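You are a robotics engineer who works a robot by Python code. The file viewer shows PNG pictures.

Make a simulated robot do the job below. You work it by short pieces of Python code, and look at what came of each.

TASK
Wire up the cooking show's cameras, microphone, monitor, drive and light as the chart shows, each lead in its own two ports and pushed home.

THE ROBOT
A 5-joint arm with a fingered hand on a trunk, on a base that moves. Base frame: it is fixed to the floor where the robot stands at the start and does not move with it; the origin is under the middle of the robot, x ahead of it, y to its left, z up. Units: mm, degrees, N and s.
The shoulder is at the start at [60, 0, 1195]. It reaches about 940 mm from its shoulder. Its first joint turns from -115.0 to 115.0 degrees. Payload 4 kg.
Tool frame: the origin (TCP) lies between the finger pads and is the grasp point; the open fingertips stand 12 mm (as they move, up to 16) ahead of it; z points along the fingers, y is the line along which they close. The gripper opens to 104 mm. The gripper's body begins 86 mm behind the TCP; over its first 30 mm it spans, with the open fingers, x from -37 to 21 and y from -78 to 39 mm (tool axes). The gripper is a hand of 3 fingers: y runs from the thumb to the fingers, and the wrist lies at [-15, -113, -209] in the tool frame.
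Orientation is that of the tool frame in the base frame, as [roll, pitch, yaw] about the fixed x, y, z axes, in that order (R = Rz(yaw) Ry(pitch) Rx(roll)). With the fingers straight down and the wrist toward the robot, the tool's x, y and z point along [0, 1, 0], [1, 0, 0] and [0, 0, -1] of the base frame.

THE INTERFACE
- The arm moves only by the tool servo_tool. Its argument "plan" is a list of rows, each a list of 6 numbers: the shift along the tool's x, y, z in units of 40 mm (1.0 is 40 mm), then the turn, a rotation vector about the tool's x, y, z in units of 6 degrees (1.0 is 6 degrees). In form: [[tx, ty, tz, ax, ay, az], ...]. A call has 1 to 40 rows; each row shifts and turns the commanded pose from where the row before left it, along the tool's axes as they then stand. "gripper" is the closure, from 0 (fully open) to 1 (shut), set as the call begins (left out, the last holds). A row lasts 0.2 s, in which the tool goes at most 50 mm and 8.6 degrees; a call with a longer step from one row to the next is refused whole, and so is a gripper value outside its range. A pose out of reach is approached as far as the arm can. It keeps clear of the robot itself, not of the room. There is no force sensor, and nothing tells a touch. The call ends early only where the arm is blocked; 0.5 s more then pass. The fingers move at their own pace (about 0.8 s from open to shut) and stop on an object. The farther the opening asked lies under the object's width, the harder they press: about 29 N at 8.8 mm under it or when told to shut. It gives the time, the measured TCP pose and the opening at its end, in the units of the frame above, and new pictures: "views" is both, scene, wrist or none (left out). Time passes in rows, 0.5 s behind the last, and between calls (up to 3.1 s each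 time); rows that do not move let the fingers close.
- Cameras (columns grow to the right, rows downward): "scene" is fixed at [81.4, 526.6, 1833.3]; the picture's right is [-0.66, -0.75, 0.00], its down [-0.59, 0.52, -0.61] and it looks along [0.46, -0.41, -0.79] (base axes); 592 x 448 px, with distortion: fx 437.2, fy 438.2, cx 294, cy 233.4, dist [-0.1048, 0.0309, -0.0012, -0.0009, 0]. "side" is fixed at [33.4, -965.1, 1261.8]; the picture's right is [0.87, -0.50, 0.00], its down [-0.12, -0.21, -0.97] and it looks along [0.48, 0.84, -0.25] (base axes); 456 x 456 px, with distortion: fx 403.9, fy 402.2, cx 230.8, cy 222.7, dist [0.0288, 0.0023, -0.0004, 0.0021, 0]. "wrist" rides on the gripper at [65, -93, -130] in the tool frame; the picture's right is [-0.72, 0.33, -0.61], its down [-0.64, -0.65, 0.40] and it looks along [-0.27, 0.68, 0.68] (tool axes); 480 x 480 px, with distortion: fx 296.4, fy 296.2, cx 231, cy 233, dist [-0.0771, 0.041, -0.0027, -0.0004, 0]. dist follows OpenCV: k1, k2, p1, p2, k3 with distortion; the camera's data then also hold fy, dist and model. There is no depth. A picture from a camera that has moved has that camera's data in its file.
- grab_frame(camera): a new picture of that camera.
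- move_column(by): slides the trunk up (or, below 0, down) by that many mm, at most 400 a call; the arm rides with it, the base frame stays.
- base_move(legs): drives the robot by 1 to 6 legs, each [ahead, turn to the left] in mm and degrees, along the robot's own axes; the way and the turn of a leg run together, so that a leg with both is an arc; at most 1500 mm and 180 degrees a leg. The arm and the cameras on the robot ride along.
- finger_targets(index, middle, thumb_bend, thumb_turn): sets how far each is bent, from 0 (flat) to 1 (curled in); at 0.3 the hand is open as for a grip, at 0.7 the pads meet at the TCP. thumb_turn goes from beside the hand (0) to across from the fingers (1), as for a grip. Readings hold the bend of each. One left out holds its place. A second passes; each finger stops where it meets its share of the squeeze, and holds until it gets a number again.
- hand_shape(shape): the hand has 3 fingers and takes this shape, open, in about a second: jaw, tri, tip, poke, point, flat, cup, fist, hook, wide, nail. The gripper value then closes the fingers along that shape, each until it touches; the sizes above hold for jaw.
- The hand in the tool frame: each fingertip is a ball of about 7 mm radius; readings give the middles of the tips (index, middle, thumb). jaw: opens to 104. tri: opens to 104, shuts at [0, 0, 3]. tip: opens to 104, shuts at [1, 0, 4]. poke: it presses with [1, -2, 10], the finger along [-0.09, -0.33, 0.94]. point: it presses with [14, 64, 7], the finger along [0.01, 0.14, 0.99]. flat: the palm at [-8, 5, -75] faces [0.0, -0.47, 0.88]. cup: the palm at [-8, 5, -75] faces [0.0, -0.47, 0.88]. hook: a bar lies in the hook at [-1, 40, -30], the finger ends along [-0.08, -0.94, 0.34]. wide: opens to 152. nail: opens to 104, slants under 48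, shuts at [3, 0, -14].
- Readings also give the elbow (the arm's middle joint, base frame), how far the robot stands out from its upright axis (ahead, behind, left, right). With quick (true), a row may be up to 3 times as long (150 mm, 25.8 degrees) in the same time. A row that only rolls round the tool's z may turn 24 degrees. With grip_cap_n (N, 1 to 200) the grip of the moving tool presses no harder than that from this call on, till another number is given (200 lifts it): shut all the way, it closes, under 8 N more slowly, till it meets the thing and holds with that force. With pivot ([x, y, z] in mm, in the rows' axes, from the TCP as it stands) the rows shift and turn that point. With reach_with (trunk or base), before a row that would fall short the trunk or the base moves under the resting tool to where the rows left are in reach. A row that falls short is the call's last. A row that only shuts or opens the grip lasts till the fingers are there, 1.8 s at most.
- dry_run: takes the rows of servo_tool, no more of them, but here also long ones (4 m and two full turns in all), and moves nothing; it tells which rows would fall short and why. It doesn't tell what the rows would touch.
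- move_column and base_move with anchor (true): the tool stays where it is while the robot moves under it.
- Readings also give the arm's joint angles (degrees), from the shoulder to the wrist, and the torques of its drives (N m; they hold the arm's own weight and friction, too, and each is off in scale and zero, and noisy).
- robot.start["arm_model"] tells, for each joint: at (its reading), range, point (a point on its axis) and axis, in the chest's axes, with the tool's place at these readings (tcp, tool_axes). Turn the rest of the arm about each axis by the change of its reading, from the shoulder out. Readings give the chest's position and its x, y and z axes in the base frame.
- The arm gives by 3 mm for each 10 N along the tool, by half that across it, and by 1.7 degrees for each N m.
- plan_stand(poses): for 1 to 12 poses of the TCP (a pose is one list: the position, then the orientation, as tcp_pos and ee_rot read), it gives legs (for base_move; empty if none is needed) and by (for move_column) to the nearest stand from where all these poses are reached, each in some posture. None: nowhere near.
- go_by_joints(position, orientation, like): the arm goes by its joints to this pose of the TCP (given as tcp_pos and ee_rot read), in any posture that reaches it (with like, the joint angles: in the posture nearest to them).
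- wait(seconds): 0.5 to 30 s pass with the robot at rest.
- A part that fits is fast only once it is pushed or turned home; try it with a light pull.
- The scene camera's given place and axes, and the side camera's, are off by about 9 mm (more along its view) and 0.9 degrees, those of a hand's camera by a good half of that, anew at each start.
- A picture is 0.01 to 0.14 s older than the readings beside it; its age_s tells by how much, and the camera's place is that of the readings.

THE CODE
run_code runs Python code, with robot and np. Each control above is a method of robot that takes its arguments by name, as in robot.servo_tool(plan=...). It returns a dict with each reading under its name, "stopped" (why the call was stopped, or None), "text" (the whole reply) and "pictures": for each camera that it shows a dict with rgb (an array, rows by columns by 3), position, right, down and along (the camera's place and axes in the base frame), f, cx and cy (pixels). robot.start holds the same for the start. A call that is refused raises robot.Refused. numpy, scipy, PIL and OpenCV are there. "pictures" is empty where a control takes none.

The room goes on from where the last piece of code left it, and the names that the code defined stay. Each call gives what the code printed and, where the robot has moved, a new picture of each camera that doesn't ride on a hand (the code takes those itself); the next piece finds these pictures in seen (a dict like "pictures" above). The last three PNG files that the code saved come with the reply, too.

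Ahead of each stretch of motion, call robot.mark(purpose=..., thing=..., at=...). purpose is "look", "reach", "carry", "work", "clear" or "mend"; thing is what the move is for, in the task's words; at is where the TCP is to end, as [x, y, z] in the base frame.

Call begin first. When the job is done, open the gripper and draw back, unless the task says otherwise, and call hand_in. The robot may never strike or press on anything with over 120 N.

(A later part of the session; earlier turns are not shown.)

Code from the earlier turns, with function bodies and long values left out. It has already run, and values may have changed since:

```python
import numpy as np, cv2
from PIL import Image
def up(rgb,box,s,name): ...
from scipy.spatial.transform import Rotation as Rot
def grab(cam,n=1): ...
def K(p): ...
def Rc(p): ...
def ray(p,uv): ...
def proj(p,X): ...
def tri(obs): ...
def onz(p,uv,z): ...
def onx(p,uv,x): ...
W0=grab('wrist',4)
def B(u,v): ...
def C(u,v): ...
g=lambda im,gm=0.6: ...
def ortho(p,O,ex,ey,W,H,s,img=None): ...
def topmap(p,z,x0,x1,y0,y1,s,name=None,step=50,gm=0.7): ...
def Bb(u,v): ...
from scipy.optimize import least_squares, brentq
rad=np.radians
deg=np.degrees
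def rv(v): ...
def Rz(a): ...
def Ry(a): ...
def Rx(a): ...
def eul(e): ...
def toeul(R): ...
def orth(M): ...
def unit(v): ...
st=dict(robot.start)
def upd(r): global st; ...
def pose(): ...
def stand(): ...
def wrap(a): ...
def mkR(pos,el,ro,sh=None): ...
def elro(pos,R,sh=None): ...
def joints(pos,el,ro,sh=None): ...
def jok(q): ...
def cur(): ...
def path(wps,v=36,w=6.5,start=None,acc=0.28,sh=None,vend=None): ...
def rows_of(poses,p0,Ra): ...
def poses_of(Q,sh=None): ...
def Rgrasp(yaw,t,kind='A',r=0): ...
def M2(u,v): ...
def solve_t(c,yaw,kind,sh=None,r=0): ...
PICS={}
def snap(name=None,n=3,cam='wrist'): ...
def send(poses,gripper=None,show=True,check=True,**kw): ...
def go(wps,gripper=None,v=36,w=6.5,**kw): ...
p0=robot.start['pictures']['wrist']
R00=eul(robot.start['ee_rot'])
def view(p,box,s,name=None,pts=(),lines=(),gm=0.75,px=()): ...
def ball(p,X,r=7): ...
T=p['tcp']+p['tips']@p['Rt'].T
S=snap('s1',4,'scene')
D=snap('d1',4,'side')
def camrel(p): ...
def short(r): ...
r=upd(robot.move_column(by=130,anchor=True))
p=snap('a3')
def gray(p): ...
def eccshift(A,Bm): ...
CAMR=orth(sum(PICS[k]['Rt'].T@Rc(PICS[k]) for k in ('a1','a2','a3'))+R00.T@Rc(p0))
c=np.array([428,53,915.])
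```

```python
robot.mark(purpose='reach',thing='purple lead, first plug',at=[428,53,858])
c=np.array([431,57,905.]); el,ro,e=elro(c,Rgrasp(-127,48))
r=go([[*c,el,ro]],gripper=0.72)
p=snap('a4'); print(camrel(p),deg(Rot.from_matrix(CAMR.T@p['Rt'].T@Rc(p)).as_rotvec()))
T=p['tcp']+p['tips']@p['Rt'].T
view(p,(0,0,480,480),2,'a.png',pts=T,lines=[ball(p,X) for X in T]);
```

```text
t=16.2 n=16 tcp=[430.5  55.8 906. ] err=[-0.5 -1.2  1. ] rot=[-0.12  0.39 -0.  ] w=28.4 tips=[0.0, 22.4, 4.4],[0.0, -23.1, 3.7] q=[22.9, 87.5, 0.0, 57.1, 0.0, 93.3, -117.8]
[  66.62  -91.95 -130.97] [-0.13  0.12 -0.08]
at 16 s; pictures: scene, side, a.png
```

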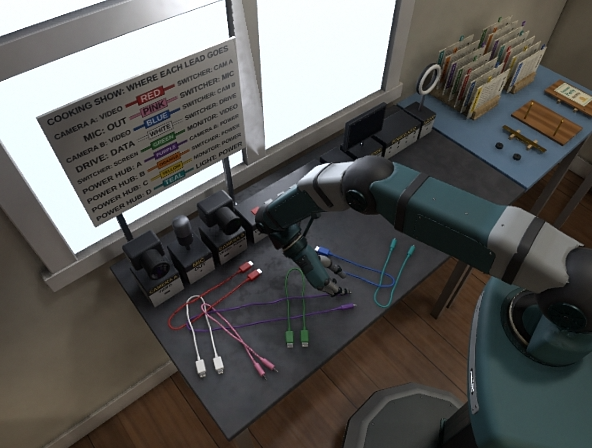

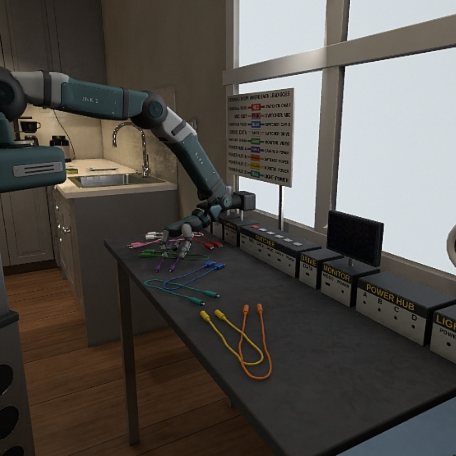

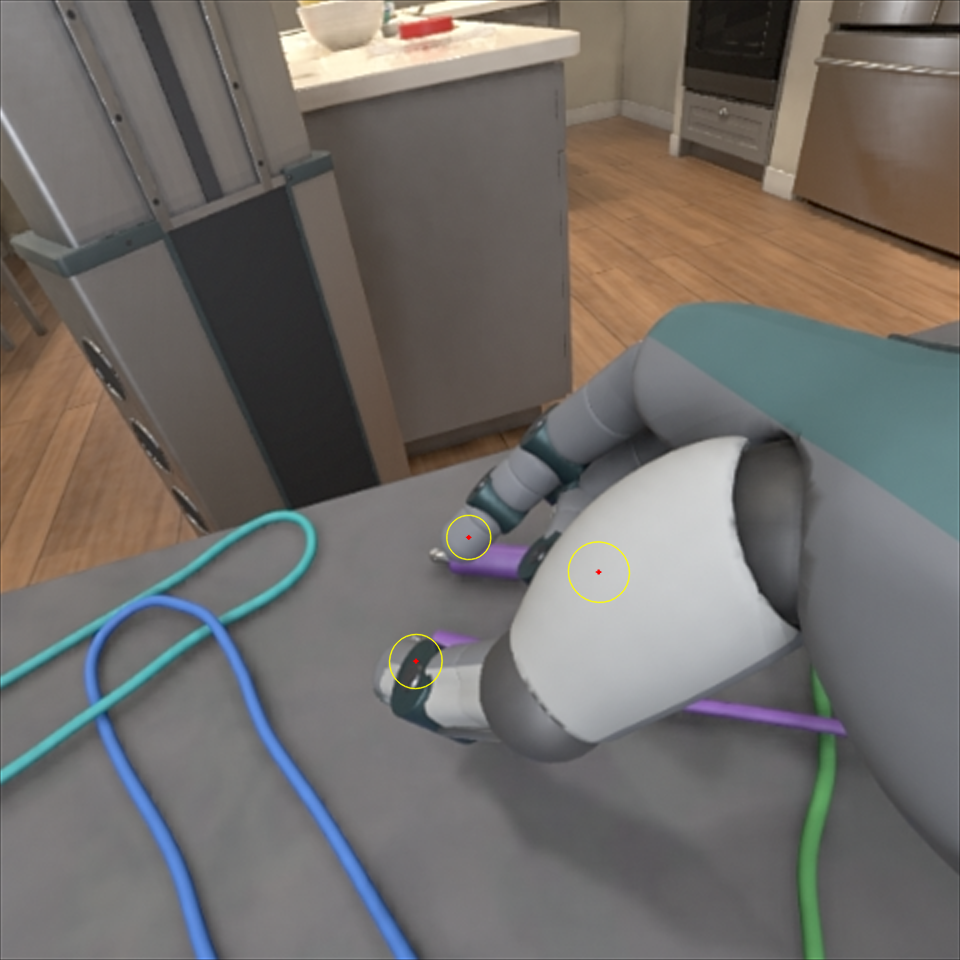

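```python
p=PICS['a4']; print('island',onz(p,(206,227),0),onz(p,(272,208),0),onz(p,(285,197),100),onz(p,(289,17),920),onz(p,(148,45),920),'fridge',onz(p,(400,101),0),onz(p,(479,130),0),'chair',onz(p,(20,167),0))
A=topmap(PICS['a3'],853,310,560,-120,140,3,step=20); Bm=topmap(PICS['a4'],853,310,560,-120,140,3,step=20)
Image.fromarray(np.hstack([A,Bm])).save('a.png')
view(PICS['a4'],(170,230,300,380),6,'b.png',gm=0.8);
```

```text
island [-765.78  134.59    0.  ] [-763.6   531.44    0.  ] [-699.03  585.79  100.  ] [-609.65  579.45  920.  ] [-611.86   82.91  920.  ] fridge [-1750.95  2217.55     0.  ] [-956.35 2230.04    0.  ] chair [-2418.86 -1324.02     0.  ]
at 16 s; pictures: a.png, b.png
```

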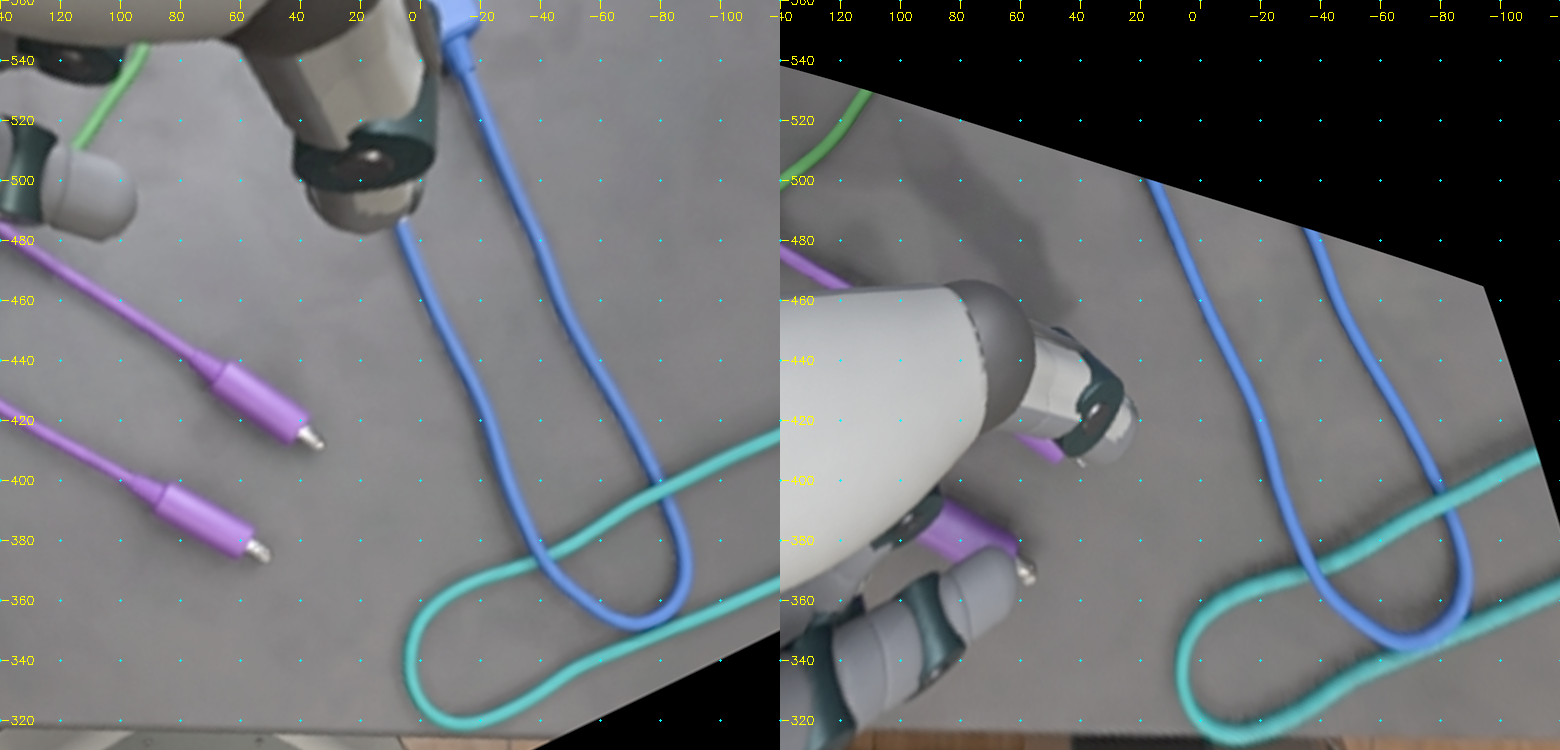

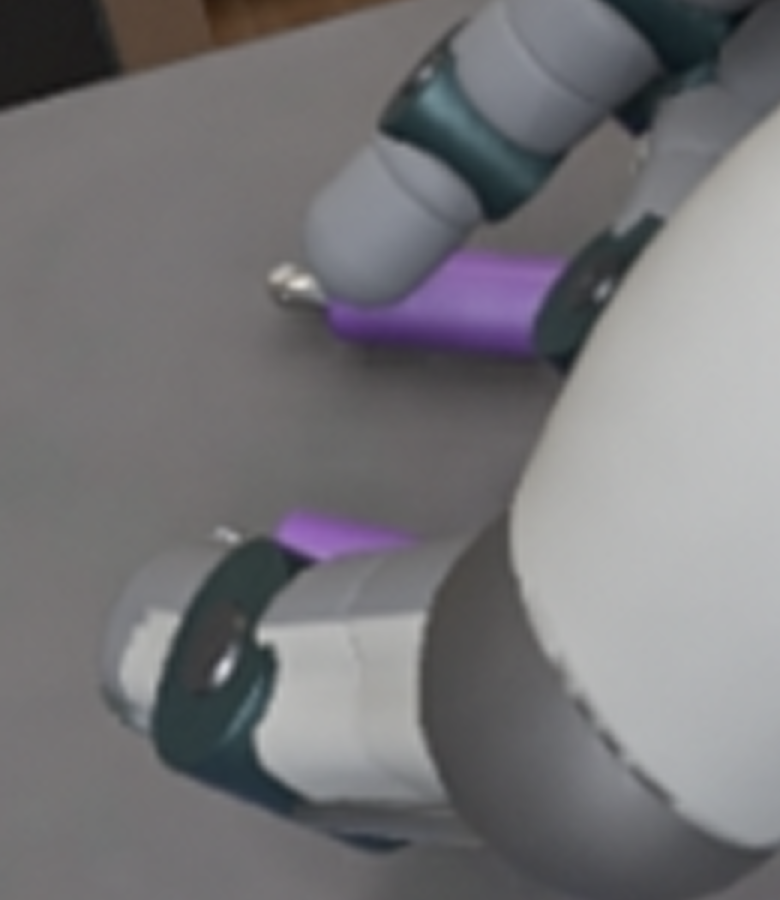

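```python
W0['tcp']=np.array(robot.start['tcp_pos']); W0['Rt']=R00; W0['tips']=np.array(robot.start['fingertips']); W0['st']=robot.start; PICS['a0']=W0
CAMP=np.array([65.,-93.,-130.])
def toolpose(p):
    """tool pose: mean of the TCP reading and the one the camera's data give"""
    R2=Rc(p)@CAMR.T; R=orth(R2+p['Rt']); return (p['tcp']+p['position']-R2@CAMP)/2,R
HE=np.zeros(6)
def mkcam(p,pos,R,he=None):
    he=HE if he is None else he
    q=dict(p); M=R@rv(rad(he[3:]))@CAMR; q['position']=pos+R@(CAMP+he[:3]); q['right'],q['down'],q['along']=M.T; q['P'],q['R']=pos,R; return q
def cal(p): return mkcam(p,*(p['fit'] if 'fit' in p else toolpose(p)))
def tcam(p): return mkcam(p,np.zeros(3),np.eye(3))
def pj(p,Xc):
    x=Xc[...,0]/Xc[...,2];y=Xc[...,1]/Xc[...,2]; k1,k2,p1,p2,k3=p['dist']; r2=x*x+y*y; a=1+k1*r2+k2*r2*r2
    return np.stack([p['f']*(x*a+2*p1*x*y+p2*(r2+2*x*x))+p['cx'],p['fy']*(y*a+p1*(r2+2*y*y)+2*p2*x*y)+p['cy']],-1)
OBS=[]; TOBS=[]   # (pic,id,uv,sigma) ; (tool point,uv,sigma)
def BA(extra=None,show=True):
    global HE,LM
    pics=sorted({o[0] for o in OBS}); ids=sorted({o[1] for o in OBS}); pr={k:toolpose(PICS[k]) for k in pics}
    X0=[]
    for i in ids:
        ob=[(cal(PICS[k]),uv) for k,j,uv,s in OBS if j==i]; X0.append(tri(ob)[0] if len(ob)>1 else onz(*ob[0],870))
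    x0=np.r_[HE,np.zeros(6*len(pics)),np.ravel(X0)]; pi={k:n for n,k in enumerate(pics)}; ii={k:n for n,k in enumerate(ids)}
    op=np.array([pi[o[0]] for o in OBS]); oi=np.array([ii[o[1]] for o in OBS]); uv=np.array([o[2] for o in OBS],float); sg=np.array([o[3] for o in OBS])[:,None]
    P0=np.array([pr[k][0] for k in pics]); RR=np.array([pr[k][1] for k in pics]); K0=PICS['a1']
    def un(x): return x[:6],x[6:6+6*len(pics)].reshape(-1,6),x[6+6*len(pics):].reshape(-1,3)
    def f(x):
        he,d,X=un(x); Rs=Rot.from_rotvec(rad(d[:,3:])).as_matrix()@RR; Mc=rv(rad(he[3:]))@CAMR; C=P0+d[:,:3]+Rs@(CAMP+he[:3]); M=Rs@Mc
        r=[((pj(K0,np.einsum('ni,nij->nj',X[oi]-C[op],M[op]))-uv)/sg).ravel(),he/[3,3,3,.35,.35,.35],(d/[.6,.6,.5,.12,.12,.12]).ravel()]
        for Xt,u,s in TOBS: r.append((pj(K0,(np.array(Xt)-CAMP-he[:3])@Mc)-u)/s)
        if extra: r.append(extra({k:X[n] for k,n in ii.items()}))
        return np.concatenate(r)
    s=least_squares(f,x0); he,d,X=un(s.x); HE=he; LM={k:X[n] for k,n in ii.items()}
    cov=np.linalg.pinv(s.jac.T@s.jac); sd=np.sqrt(np.diag(cov))
    for k,n in pi.items(): PICS[k]['fit']=(P0[n]+d[n,:3],rv(rad(d[n,3:]))@RR[n])
    res=s.fun[:2*len(OBS)].reshape(-1,2)*sg
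    if show:
        print('HE',he,'+-',sd[:6],'rms px',np.sqrt((res**2).mean()).round(2),'chi2',(2*s.cost).round(1),'dof',len(s.fun)-len(x0))
        for o,r_ in zip(OBS,res):
            if np.linalg.norm(r_)>2.5*o[3]: print('  big',o[:2],r_)
        for Xt,u,s_ in TOBS: print('  tool',Xt,(proj(tcam(K0),Xt)-u).round(1))
    return {k:d[n] for k,n in pi.items()}
def fromtop(k,u,v,z=853,x1=560,y1=140,s=3): return proj(PICS[k],[x1-v/s,y1-u/s,z])
for i,(a,b) in {'p2tip':((263,555),(1027-780,574)),'x1':((542,556),(1312-780,570)),'x2':((661,492),(1446-780,507)),'p1tip':((318,444),None)}.items():
    if b: OBS+= [('a3',i,fromtop('a3',*a),0.7),('a4',i,fromtop('a4',*b),0.7)]
TOBS=[([0.2,23,4.2],(232.1,267.9),1.),([0,22.4,4.4],(230.9,270.1),1.),([1.1,58.2,3.1],(247.7,228.3),1.5),([6.3,58.5,2.2],(243.2,222.3),1.5),([-10.7,59.3,4.2],(261.2,238.8),1.5)]
print(BA(),LM)
p=cal(PICS['a4']); T=p['P']+p['tips']@p['R'].T
print(onz(cal(PICS['a3']),fromtop('a3',318,444),LM['p2tip'][2]),onz(cal(PICS['a3']),fromtop('a3',222,374),LM['p2tip'][2]),p['P'])
view(p,(170,230,300,380),6,'b.png',pts=T,lines=[ball(p,X) for X in T]);
```

```text
HE [-1.76  5.66  3.02 -0.1  -0.1   0.06] +- [1.32 1.62 1.72 0.27 0.29 0.32] rms px 0.58 chi2 19.1 dof 13
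  tool [0.2, 23, 4.2] [-0.3  0. ]
  tool [0, 22.4, 4.4] [ 0.6 -1.1]
  tool [1.1, 58.2, 3.1] [0.6 1. ]
  tool [6.3, 58.5, 2.2] [0.7 1.3]
  tool [-10.7, 59.3, 4.2] [-1.8  0.9]
{'a3': array([ 0.17,  0.27,  0.04,  0.01, -0.02, -0.01]), 'a4': array([-0.17, -0.27, -0.04,  0.01,  0.01,  0.01])} {'p2tip': array([378.81,  58.82, 866.03]), 'x1': array([378.37, -28.69, 864.49]), 'x2': array([398.86, -67.79, 865.3 ])}
[413.57  41.24 866.03] [435.53  71.35 866.03] [430.01  55.83 906.73]
at 16 s; pictures: b.png
```

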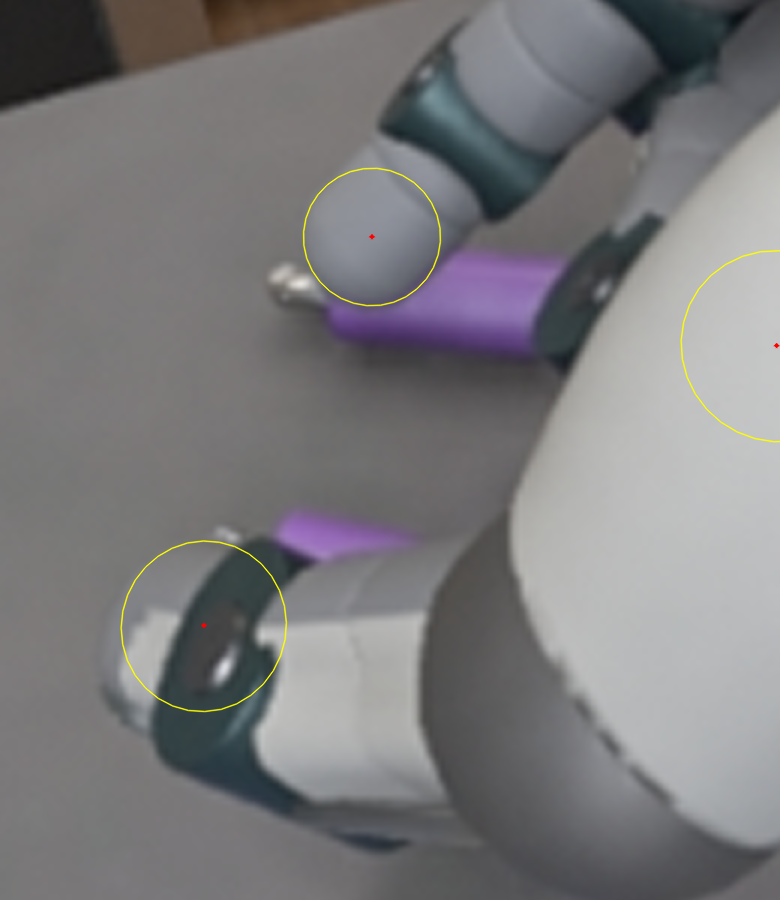

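```python
EST=None
def upd(r):
    global st,EST
    if 'tcp_pos' in r: st={k:v for k,v in r.items() if k!='pictures'}; EST=None
    if r.get('stopped'): print('STOPPED:',r['stopped'])
    return r
def rpose(): return np.array(st['tcp_pos'],float),eul(st['ee_rot'])
def pose(): return EST if EST is not None else rpose()
def snap(name=None,n=3,cam='wrist'):
    global EST
    p=grab(cam,n); p.pop('r'); p['tcp'],p['Rt']=rpose(); p['tips']=np.array(st['fingertips']); p['st']=dict(st)
    if cam=='wrist' and EST is None: EST=toolpose(p)
    if name: PICS[name]=p
    return p
EST=PICS['a4']['fit']
PIN=np.array([0,0,4.2])
def state_for(X,R,off=PIN):
    """state that puts the tool point off at X, with the reachable orientation nearest to R"""
    pos=X-R@off; el,ro,e=elro(pos,R)
    for i in range(2): pos=X-mkR(pos,el,ro)@off
    return np.r_[pos,el,ro]
def hand(p,name='a.png',box=(130,220,310,380),s=6,pts=(),lines=(),gm=0.75,px=()):
    c=cal(p); T=c['P']+p['tips'][[0,2]]@c['R'].T
    return view(c,box,s,name,pts=list(pts),lines=[ball(c,X) for X in T]+list(lines),gm=gm,px=px)
s=state_for(np.array([428.5,61.7,876]),Rgrasp(-126,48)); print(s)
r=go([s],v=20)
p=snap('a5'); print(camrel(p),toolpose(p)[0]); hand(p);
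```

```text
[ 430.26   64.3   878.79  147.68 -117.8 ]
t=18.1 n=5 tcp=[431.5  66.4 877.7] err=[ 1.24  2.1  -1.09] rot=[-0.29 -0.04  0.35] w=28.4 tips=[0.0, 22.4, 4.4],[0.0, -23.1, 3.7] q=[21.4, 92.9, 0.0, 50.6, 0.0, 94.2, -117.5]
[  66.23  -92.95 -130.45] [431.43  66.28 878.24]
at 18 s; pictures: scene, side, a.png
```

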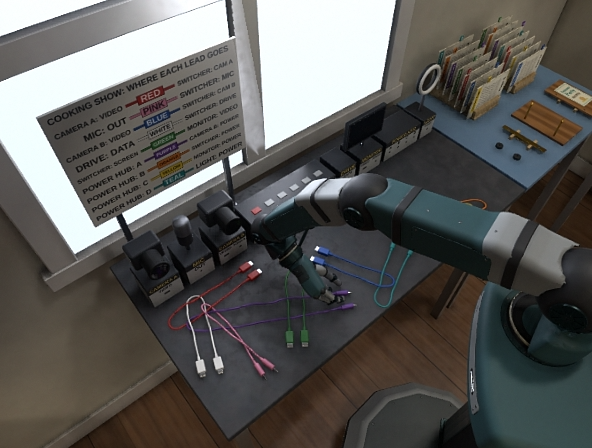

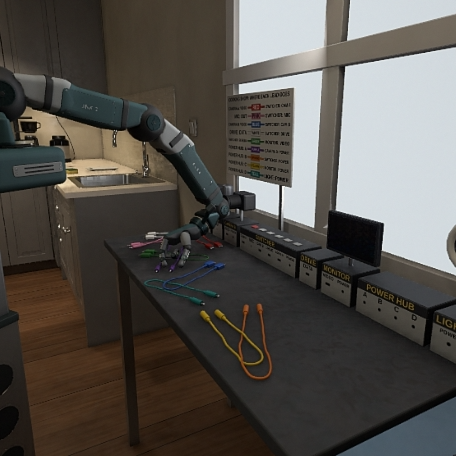

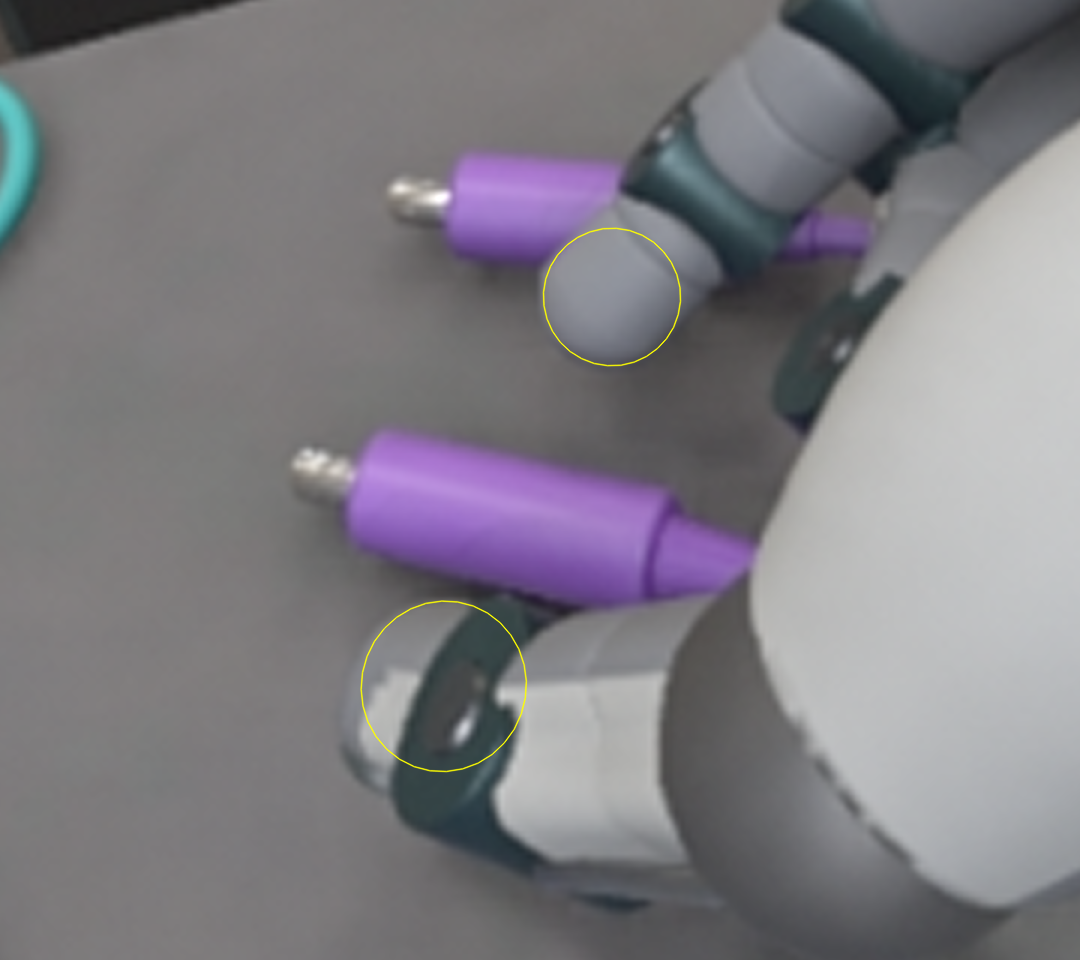

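```python
from skimage import measure as _m
```

```text
Traceback (most recent call last):
  File "code18", line 2, in <module>
    from skimage import measure as _m
ModuleNotFoundError: No module named 'skimage'
at 18 s; pictures: none, as the robot has not moved
```

```python
from scipy.spatial import ConvexHull
from scipy.ndimage import map_coordinates, gaussian_filter
def cyl(x0,x1,r,n=28):
    t=np.linspace(0,2*np.pi,n,endpoint=False); return np.array([[x,r*np.cos(a),r*np.sin(a)] for x in (x0,x1) for a in t])
def rbox(x0,x1,w,h,e=1.0):
    V=[]; ds=[unit(d) for d in [(1,0,0),(0,1,0),(0,0,1),(1,1,0),(1,0,1),(0,1,1),(1,1,1)]]
    for sx in (-1,1):
        for sy in (-1,1):
            for sz in (-1,1):
                c=np.array([(x0+x1)/2+sx*((x1-x0)/2-e),sy*(w/2-e),sz*(h/2-e)])
                V+=[c+e*d*[sx,sy,sz] for d in ds]
    return np.array(V)
def Rplug(yaw,pitch=0,roll=0): return Rz(yaw)@Ry(-pitch)@Rx(roll)
def hull(c,V):
    uv=pj(c,(V-c['position'])@Rc(c)); return uv[ConvexHull(uv).vertices]
def sdist(H,P):
    A=H;Bv=np.roll(H,-1,0)-H; L=(Bv**2).sum(1); D=P[:,None]-A[None]; t=np.clip((D*Bv).sum(2)/L,0,1)
    d=np.linalg.norm(D-t[...,None]*Bv,axis=2).min(1); ins=((Bv[:,0]*D[...,1]-Bv[:,1]*D[...,0])>=0).all(1); return np.where(ins,-d,d)
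def samples(H,step=1.0):
    Hn=np.roll(H,-1,0); L=np.linalg.norm(Hn-H,axis=1); S=np.r_[0,np.cumsum(L)]; s=np.arange(0,S[-1],step); i=np.searchsorted(S,s,'right')-1
    T=(Hn-H)[i]/L[i,None]; return H[i]+T*(s-S[i])[:,None],np.c_[T[:,1],-T[:,0]]
COLW={'purple':(.3,-1,.7),'orange':(1,0,-1),'yellow':(.5,.5,-1),'teal':(-1,.55,.45),'green':(-.5,1,-.5),'blue':(-1,0,1),'red':(1,-.5,-.5),'pink':(1,-1,0),'white':(1/3,1/3,1/3)}
def chroma(p,col): return p['f32']@np.array(COLW[col])
def edges(c,col,H,rng=3.,skip=None):
    m=chroma(c,col); P,N=samples(H); ts=np.arange(-rng-2.5,rng+2.51,.25); U=P[:,None]+N[:,None]*ts[None,:,None]
    pr=map_coordinates(m,[U[...,1],U[...,0]],order=1,mode='nearest'); out=[]; thr=35 if col=='white' else 14
    for k in range(len(P)):
        v=pr[k]; gr=v[8:]-v[:-8]; j=int(np.argmin(gr[6:-6]))+10
        hi,lo=v[max(j-8,0):j-5].mean(),v[j+6:j+9].mean()
        if hi-lo<thr or (col!='white' and lo>0.4*hi+3): continue
        mid=(hi+lo)/2; cr=[i for i in range(j-6,j+6) if v[i]>=mid>v[i+1]]
        if not cr: continue
        i=cr[0]; q=P[k]+N[k]*(ts[i]+.25*(v[i]-mid)/(v[i]-v[i+1]))
        if skip is None or not skip(q): out.append(q)
    return np.array(out).reshape(-1,2)
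DIM={'barrel':dict(L=30.,r=5.5,pin=9.5,pr=2.75),'jack':dict(L=28.,r=5.,pin=14.,pr=1.75),'hdmi':dict(L=30.,w=20.,h=10.,pin=10.,pw=14.,ph=4.5),'usb':dict(L=30.,w=18.,h=9.,pin=12.,pw=12.,ph=4.5)}
KIND=dict(purple='barrel',orange='barrel',yellow='barrel',teal='barrel',pink='jack',red='hdmi',blue='hdmi',green='hdmi',white='usb')
def body(d): return cyl(-d['L'],0,d['r']) if 'r' in d else rbox(-d['L'],0,d['w'],d['h'],d.get('e',1.0))
def pinv_(d): return cyl(0,d['pin'],d['pr']) if 'r' in d else rbox(0,d['pin'],d['pw'],d['ph'],0.2)
def fitmodel(cams,col,mk,x0,prior=None,rngs=(4,2,1.2),skip=None):
    """mk(x)-> body vertices in the cameras' frame"""
    x=np.array(x0,float)
    for rng in rngs:
        E=[edges(c,col,hull(c,mk(x)),rng,skip) for c in cams]
        def f(x):
            V=mk(x); r=[sdist(hull(c,V),e)/0.5 for c,e in zip(cams,E) if len(e)]; r=np.concatenate(r); r=np.sign(r)*np.sqrt(np.log1p(r*r/(1+(rng>2)*3)))
            return np.r_[r,prior(x)] if prior else r
        s=least_squares(f,x,diff_step=None,x_scale=1.0); x=s.x
    sd=np.sqrt(np.diag(np.linalg.pinv(s.jac.T@s.jac))); 
    return x,sd,E,[round(float(np.median(np.abs(sdist(hull(c,mk(x)),e)))),2) if len(e) else None for c,e in zip(cams,E)]
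def place(V,x): return x[:3]+V@Rplug(*x[3:6]).T
def overlay(c,Vs,E=(),s=6,name='a.png',pad=25,gm=.75,box=None,pts=()):
    Hs=[hull(c,V) for V in Vs]; a=np.vstack(Hs)
    if box is None: box=np.r_[a.min(0)-pad,a.max(0)+pad].astype(int)
    im=view(c,box,s,gm=gm,pts=pts); f=lambda uv: np.round(((uv-box[:2]+.5)*s-.5)*8).astype(np.int32)
    for H in Hs: cv2.polylines(im,[f(H)],True,(255,255,0),1,cv2.LINE_AA,3)
    for e in E: cv2.circle(im,tuple(f(e).tolist()),8,(0,255,255),-1,cv2.LINE_AA,3)
    if name: Image.fromarray(im).save(name)
    return im
c3,c5,c1=cal(PICS['a3']),cal(PICS['a5']),cal(PICS['a1'])
ims=[]
for x0 in ([419,48.5,866,-126,30,5.5],[383.5,66,866,-120,30,5.5]):
    mk=lambda x: place(cyl(-x[4],0,x[5]),np.r_[x[:4],0,0])
    for cs in ([c3],[c5],[c3,c5]):
        x,sd,E,res=fitmodel(cs,'purple',mk,x0,prior=(lambda x:[(x[2]-866)/(.01 if len(cs)==1 else 10)]),rngs=(6,3,1.2)); print(x,sd,res)
    ims+=[cv2.resize(overlay(c,[mk(x)],e,name=None,pad=12,s=8),(600,400)) for c,e in zip(cs,E)]
Image.fromarray(np.vstack([np.hstack(ims[:2]),np.hstack(ims[2:])])).save('a.png')
```

```text
[ 418.15   47.36  866.   -125.47   30.43    5.84] [0.14 0.14 0.01 0.44 0.3  0.06] [0.05]
[ 418.95   47.85  866.   -124.65   29.12    6.01] [0.08 0.08 0.01 0.26 0.18 0.03] [0.11]
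[ 418.7    47.76  865.78 -124.74   29.81    5.99] [0.09 0.07 0.1  0.23 0.17 0.03] [0.16, 0.14]
[ 382.52   64.11  866.   -119.36   30.17    5.85] [0.13 0.13 0.01 0.42 0.28 0.06] [0.05]
[ 383.2    64.    866.   -112.32  169.38    5.61] [   0.16    0.15    0.01    2.38 2199.69    0.08] [0.4]
[ 382.77   64.58  866.25 -119.21   29.72    5.88] [0.11 0.09 0.11 0.38 0.36 0.04] [0.04, 0.1]
at 18 s; pictures: a.png
```

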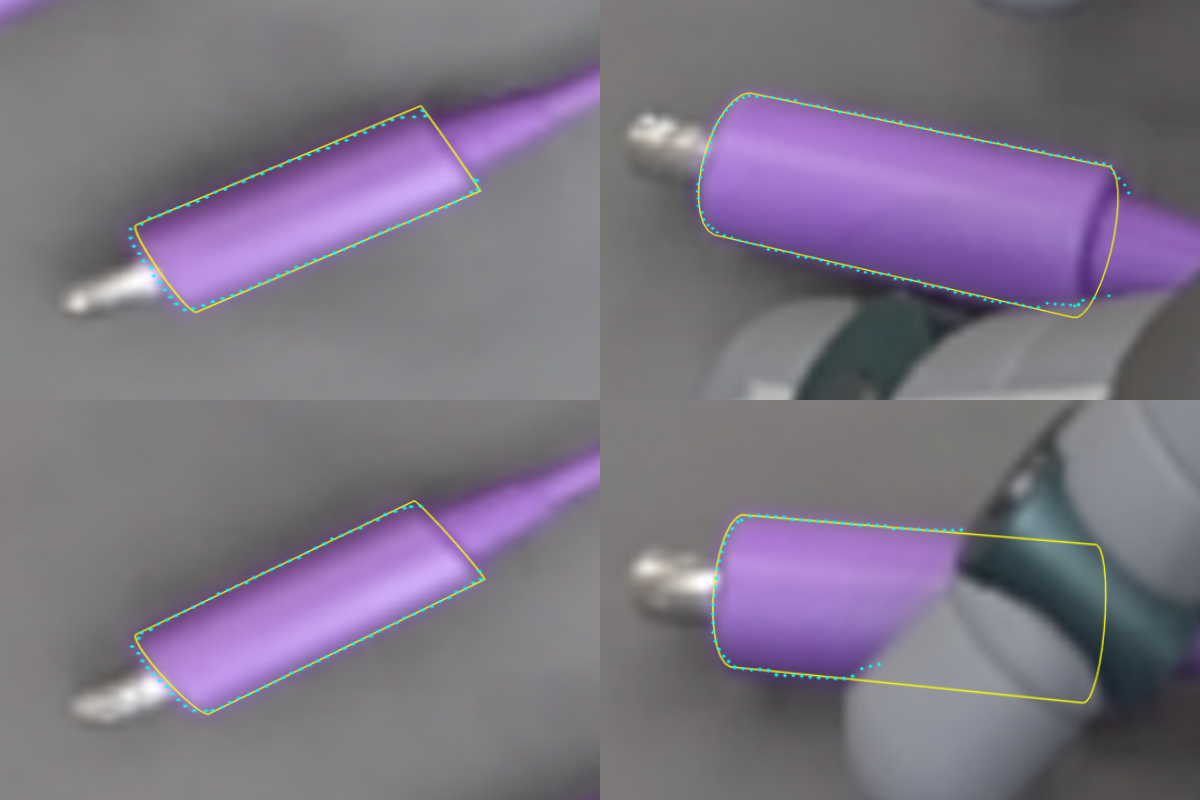

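```python
DIM['barrel'].update(r=6.0)
def dirv(yaw): return np.array([np.cos(rad(yaw)),np.sin(rad(yaw)),0])
X=np.array([418.9,47.8,867.3])-18*dirv(-125)
s=state_for(X,Rgrasp(-125,48),np.array([0,-0.3,4.2])); print(s,toeul(mkR(s[:3],s[3],s[4]).T@Rgrasp(-125,48)))
tq=st['joint torques']
r=go([s],v=10); print(tq,st['joint torques'])
p=snap('a6'); print(camrel(p),toolpose(p)[0]); 
def fit_table(c,col,x0,z=None,rngs=(6,3,1.2)):
    d=DIM[KIND[col]]; V=body(d); z=TZ+d.get('r',d.get('h',0)/2) if z is None else z
    x,sd,E,res=fitmodel([c],col,lambda x:place(V,[x[0],x[1],z,x[2],0,0]),x0,prior=lambda x:(x-np.array(x0))/[20,20,20],rngs=rngs)
    return np.r_[x[:2],z,x[2],0,0],E[0],res,sd
TZ=860.
c=cal(p); x,E,res,sd=fit_table(c,'purple',[418.9,47.8,-125]); print(x,res,'in tool',c['R'].T@(x[:3]-18*dirv(x[3])-c['P']))
hand(p);
```

```text
[ 430.73   65.31  870.1   147.69 -118.1 ] [-0.74 -0.2   0.39]
t=19.1 n=4 tcp=[429.9  65.  871.7] err=[-0.83 -0.31  1.6 ] rot=[-0.21 -0.49 -0.19] w=28.7 tips=[-0.1, 20.6, 3.9],[0.9, -23.2, 2.5] q=[21.7, 93.7, 0.0, 50.1, 0.0, 93.5, -117.8]
[-0.36, -21.74, 0.18, -4.47, 0.0, 1.07, 0.05] [0.38, -18.92, 0.15, -3.16, -0.04, -0.13, -0.12]
[  62.95  -94.54 -129.74] [430.93  65.11 870.82]
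[ 419.43   48.74  866.   -125.16    0.      0.  ] [0.12] in tool [-2.25  0.07  4.71]
at 19 s; pictures: scene, side, a.png
```

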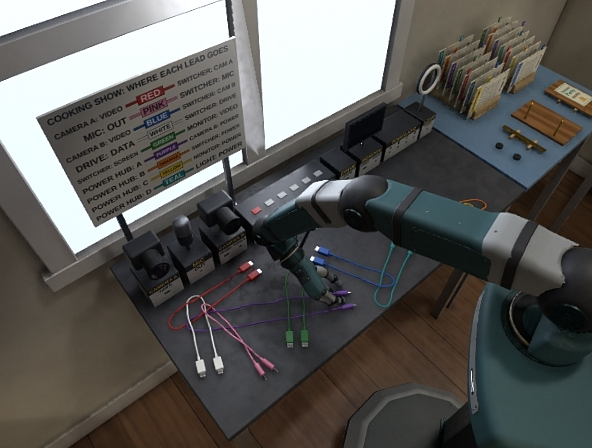

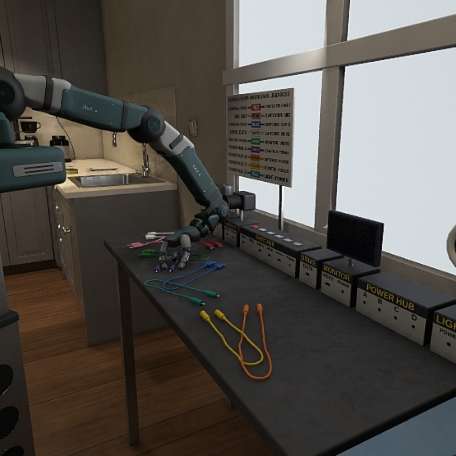

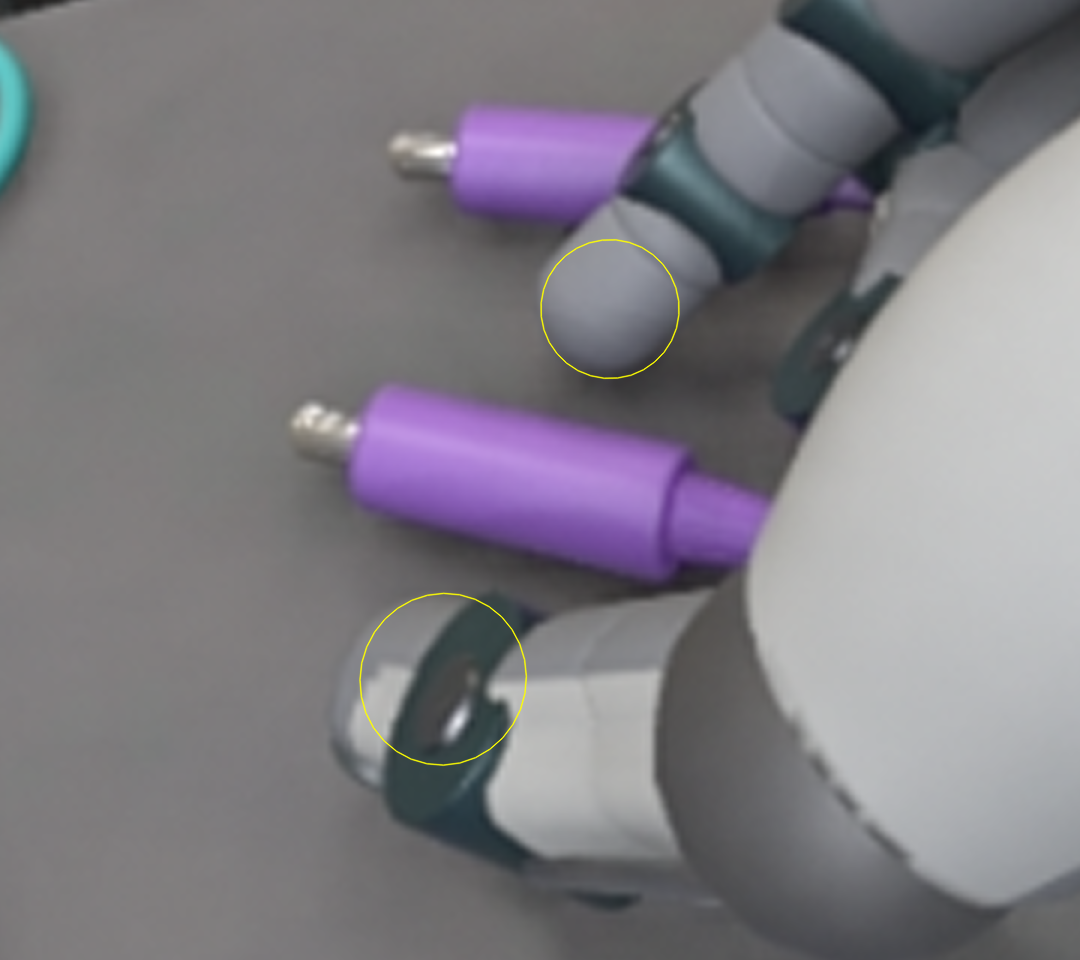

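```python
def grip(gv,n=1,**kw):
    r=upd(robot.servo_tool(plan=[[0]*6]*n,gripper=float(gv),**kw)); print(f"t={st['time']} tcp={st['tcp_pos']} w={st['gripper_width']} tips={st['fingertips']} bend={st['bend']} tq={st['joint torques']}"); return r
grip(1.0)
p=snap('a7'); c=cal(p); x,E,res,sd=fit_table(c,'purple',[418.9,47.8,-125]); print(x,res,c['P'],'in tool',c['R'].T@(x[:3]-18*dirv(x[3])-c['P']))
hand(p);
```

```text
t=19.8 tcp=[430.8, 63.2, 871.2] w=8.8 tips=[[0.1, 15.7, 5.5], [-9.0, -4.0, -47.5], [1.2, -13.8, 4.1]] bend=[0.62, 0.93, 0.67, 1.0] tq=[0.33, -19.72, 0.14, -4.63, 0.0, -0.56, -0.18]
[ 419.48   47.18  866.   -124.8     0.      0.  ] [0.1] [430.52  62.66 871.57] in tool [-3.48  0.25  4.46]
at 20 s; pictures: scene, side, a.png
```

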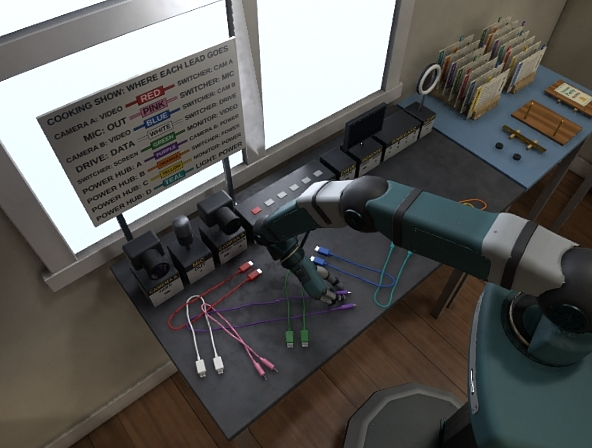

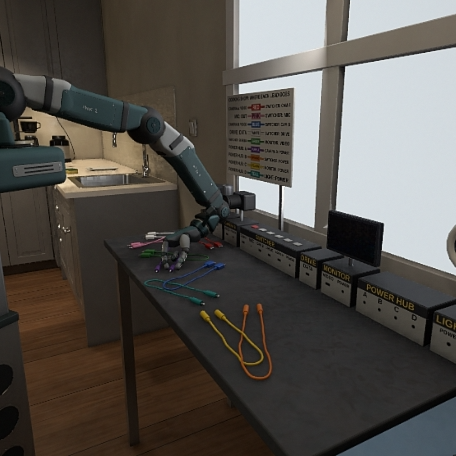

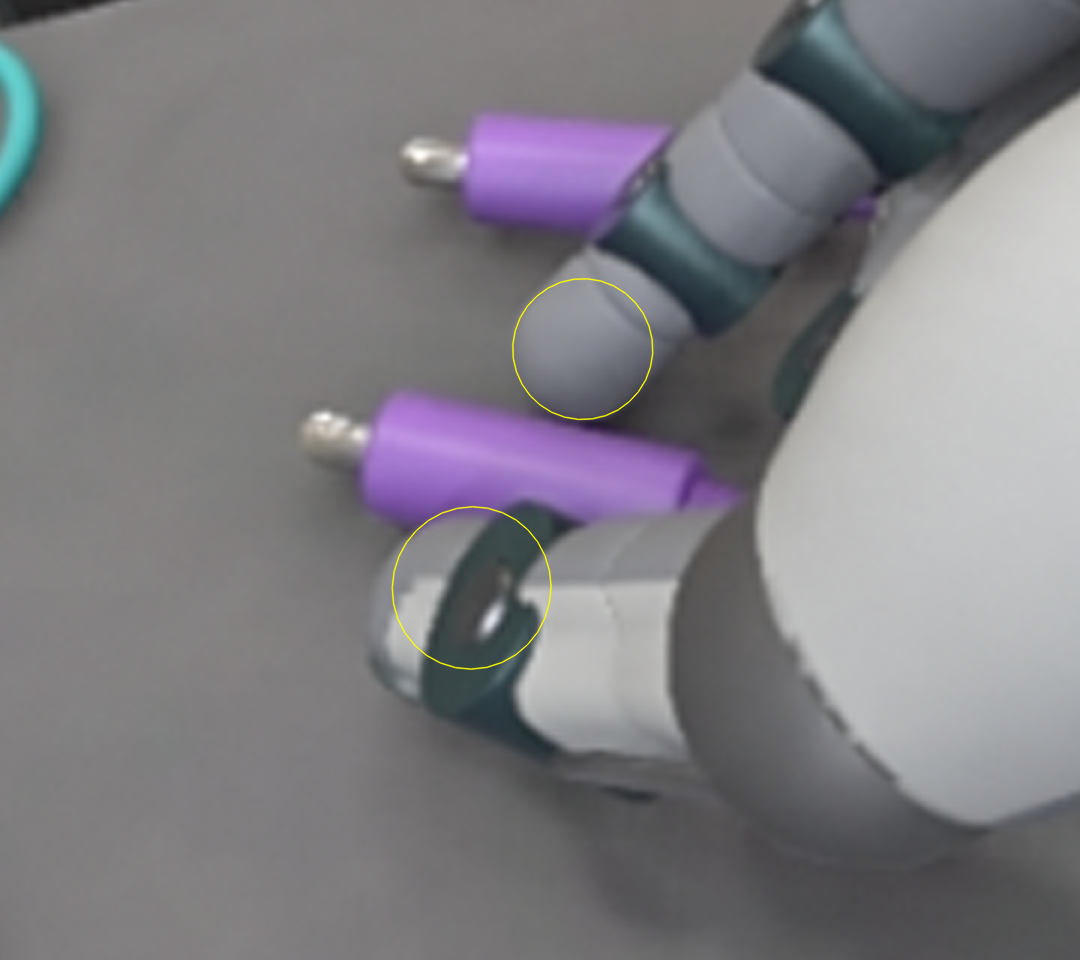

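```python
robot.mark(purpose='carry',thing='purple lead to POWER HUB A',at=[660,-415,893])
s=cur(); s[2]+=35; r=go([s],v=14); print(st['joint torques'])
p=snap('a8'); hand(p)
def inhand(p,col,x0,sig=(5,.5,5,3,3,3),rngs=(5,2.5,1.2),t=48,mu=None):
    """plug pose in the grip frame (x along the plug, y left, z up, origin at the TCP)"""
    G=Rgrasp(0,t).T; c=tcam(p); V=body(DIM[KIND[col]]); x0=np.array(x0,float); mu=x0 if mu is None else np.array(mu,float)
    return fitmodel([c],col,lambda x:place(V,x)@G.T,x0,prior=lambda x:(x-mu)/sig,rngs=rngs)
G=Rgrasp(0,48).T; c=cal(PICS['a7']); x0=np.r_[G.T@c['R'].T@(x[:3]-c['P']),0,0,0]; print(x0)
for k in ('a6','a7','a8'):
    xx,sd,E,res=inhand(PICS[k],'purple',x0,sig=(5,.1,5,5,5,.1)); print(k,xx,sd,res)
```

```text
t=21.6 n=6 tcp=[429.   61.9 906.2] err=[-1.52 -0.76 -0.37] rot=[-0.11 -0.16  0.2 ] w=0.0 tips=[2.3, 3.2, 4.3],[-3.0, -3.5, 2.7] q=[21.8, 87.2, 0.0, 57.6, 0.0, 92.8, -118.2]
[-0.44, -21.46, 0.16, -4.68, -0.02, 1.14, 0.08]
[18.99 -0.42 -5.64  0.    0.    0.  ]
a6 [19.77 -0.4  -4.96 -2.63 -2.9   0.  ] [0.19 0.1  0.18 1.   1.57 0.1 ] [0.11]
a7 [18.79 -0.41 -5.64 -1.73 -1.98 -0.  ] [0.27 0.1  0.19 1.58 2.26 0.1 ] [0.1]
Traceback (most recent call last):
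  File "code22", line 11, in <module>
    xx,sd,E,res=inhand(PICS[k],'purple',x0,sig=(5,.1,5,5,5,.1)); print(k,xx,sd,res)
                ~~~~~~^^^^^^^^^^^^^^^^^^^^^^^^^^^^^^^^^^^^^^^^^
  File "code22", line 8, in inhand
    return fitmodel([c],col,lambda x:place(V,x)@G.T,x0,prior=lambda x:(x-mu)/sig,rngs=rngs)
  File "code19", line 49, in fitmodel
    s=least_squares(f,x,diff_step=None,x_scale=1.0); x=s.x
  File "code19", line 47, in f
    V=mk(x); r=[sdist(hull(c,V),e)/0.5 for c,e in zip(cams,E) if len(e)]; r=np.concatenate(r); r=np.sign(r)*np.sqrt(np.log1p(r*r/(1+(rng>2)*3)))
                                                                            ~~~~~~~~~~~~~~^^^
ValueError: need at least one array to concatenate
at 22 s; pictures: scene, side, a.png
```

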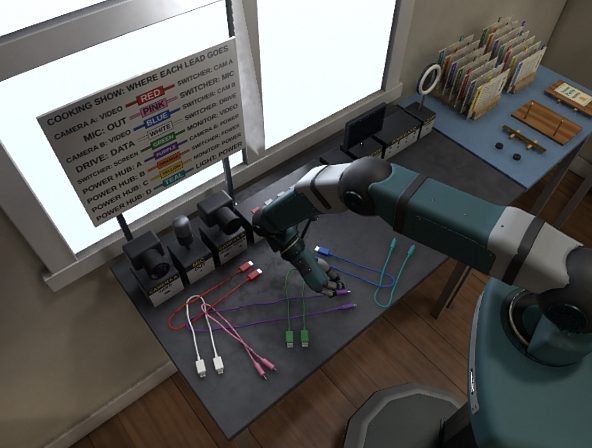

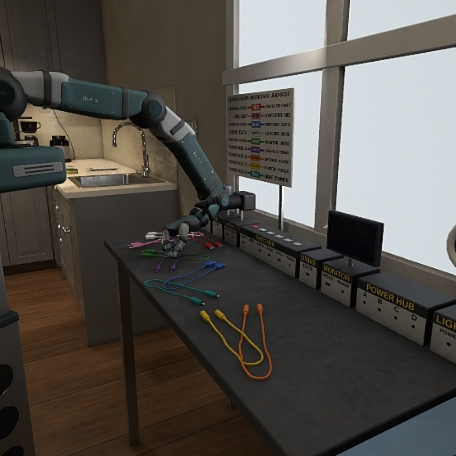

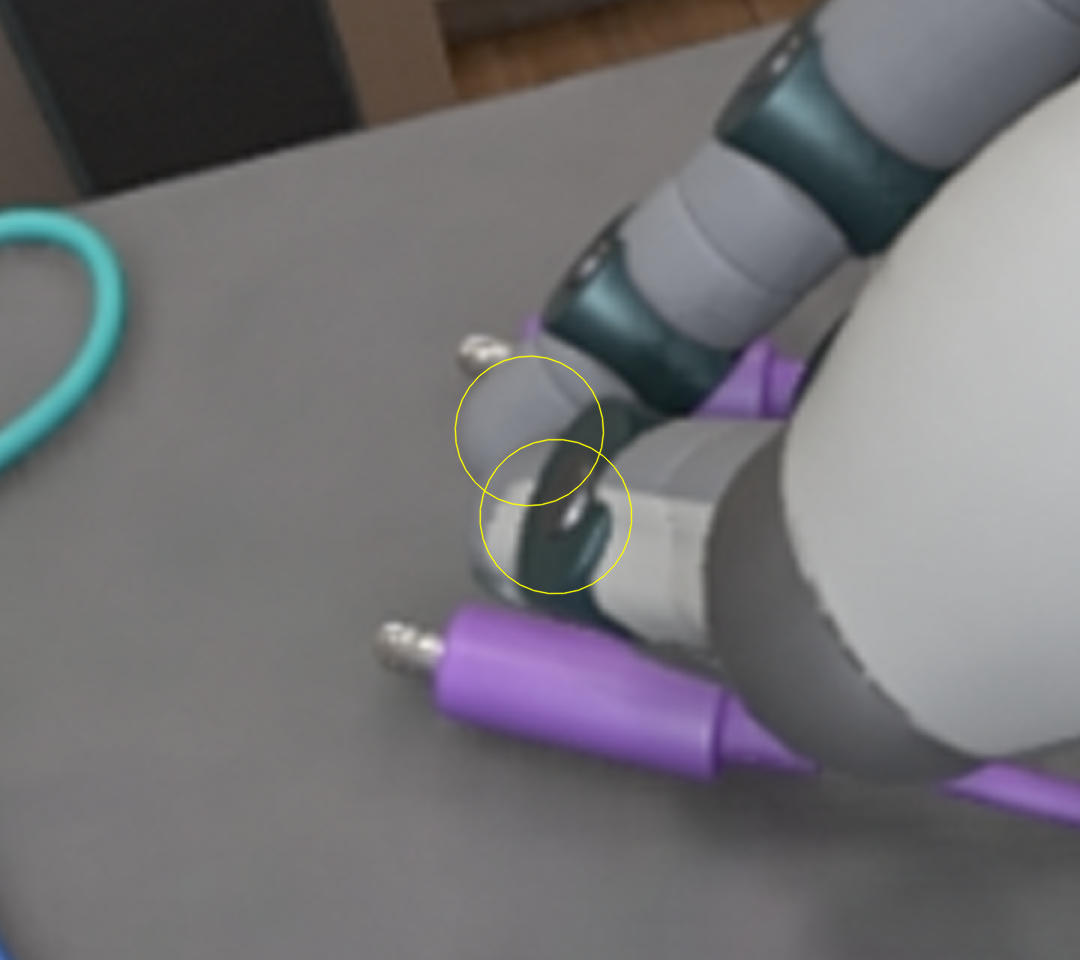

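```python
c=cal(PICS['a8']); x,E,res,sd=fit_table(c,'purple',[419,47.5,-125]); print(x,res,sd)
for k in ('a7','a8'): print(PICS[k]['st']['bend'])
robot.mark(purpose='mend',thing='purple lead, first plug',at=[430,64,870])
X=np.r_[x[:2],867.0]-17*dirv(x[3]); s=state_for(X,Rgrasp(x[3],48,r=2),np.array([0,0,4.2])); print(s,toeul(Rgrasp(x[3],48).T@mkR(s[:3],s[3],s[4])))
s1=s+[0,0,14,0,0]
r=go([s1,s],v=9,gripper=0.77,grip_cap_n=8); print(st['joint torques'])
p=snap('a9'); c=cal(p); x,E,res,sd=fit_table(c,'purple',x[[0,1,3]]); print(x,res,c['P'],'grip frame',G.T@c['R'].T@(x[:3]-c['P']))
hand(p);
```

```text
[ 420.55   46.67  866.   -123.34    0.      0.  ] [0.14] [0.08 0.08 0.29]
[0.62, 0.93, 0.67, 1.0]
[0.71, 0.96, 0.72, 1.0]
[ 431.6    63.47  869.83  146.27 -117.39] [ 0.07 -0.35  2.14]
t=23.7 n=8 tcp=[432.2  63.7 871.3] err=[0.6  0.23 1.47] rot=[-0.03  0.46  0.03] w=25.4 tips=[0.7, 18.2, 4.2],[-0.1, -19.9, 2.6] q=[21.8, 93.3, 0.0, 50.6, 0.0, 92.7, -117.6]
[1.39, -17.86, 0.13, -3.98, 0.0, -0.85, -0.19]
[ 421.35   46.7   866.   -123.27    0.      0.  ] [0.14] [432.68  63.49 871.42] grip frame [20.27  0.12 -5.37]
at 24 s; pictures: scene, side, a.png
```

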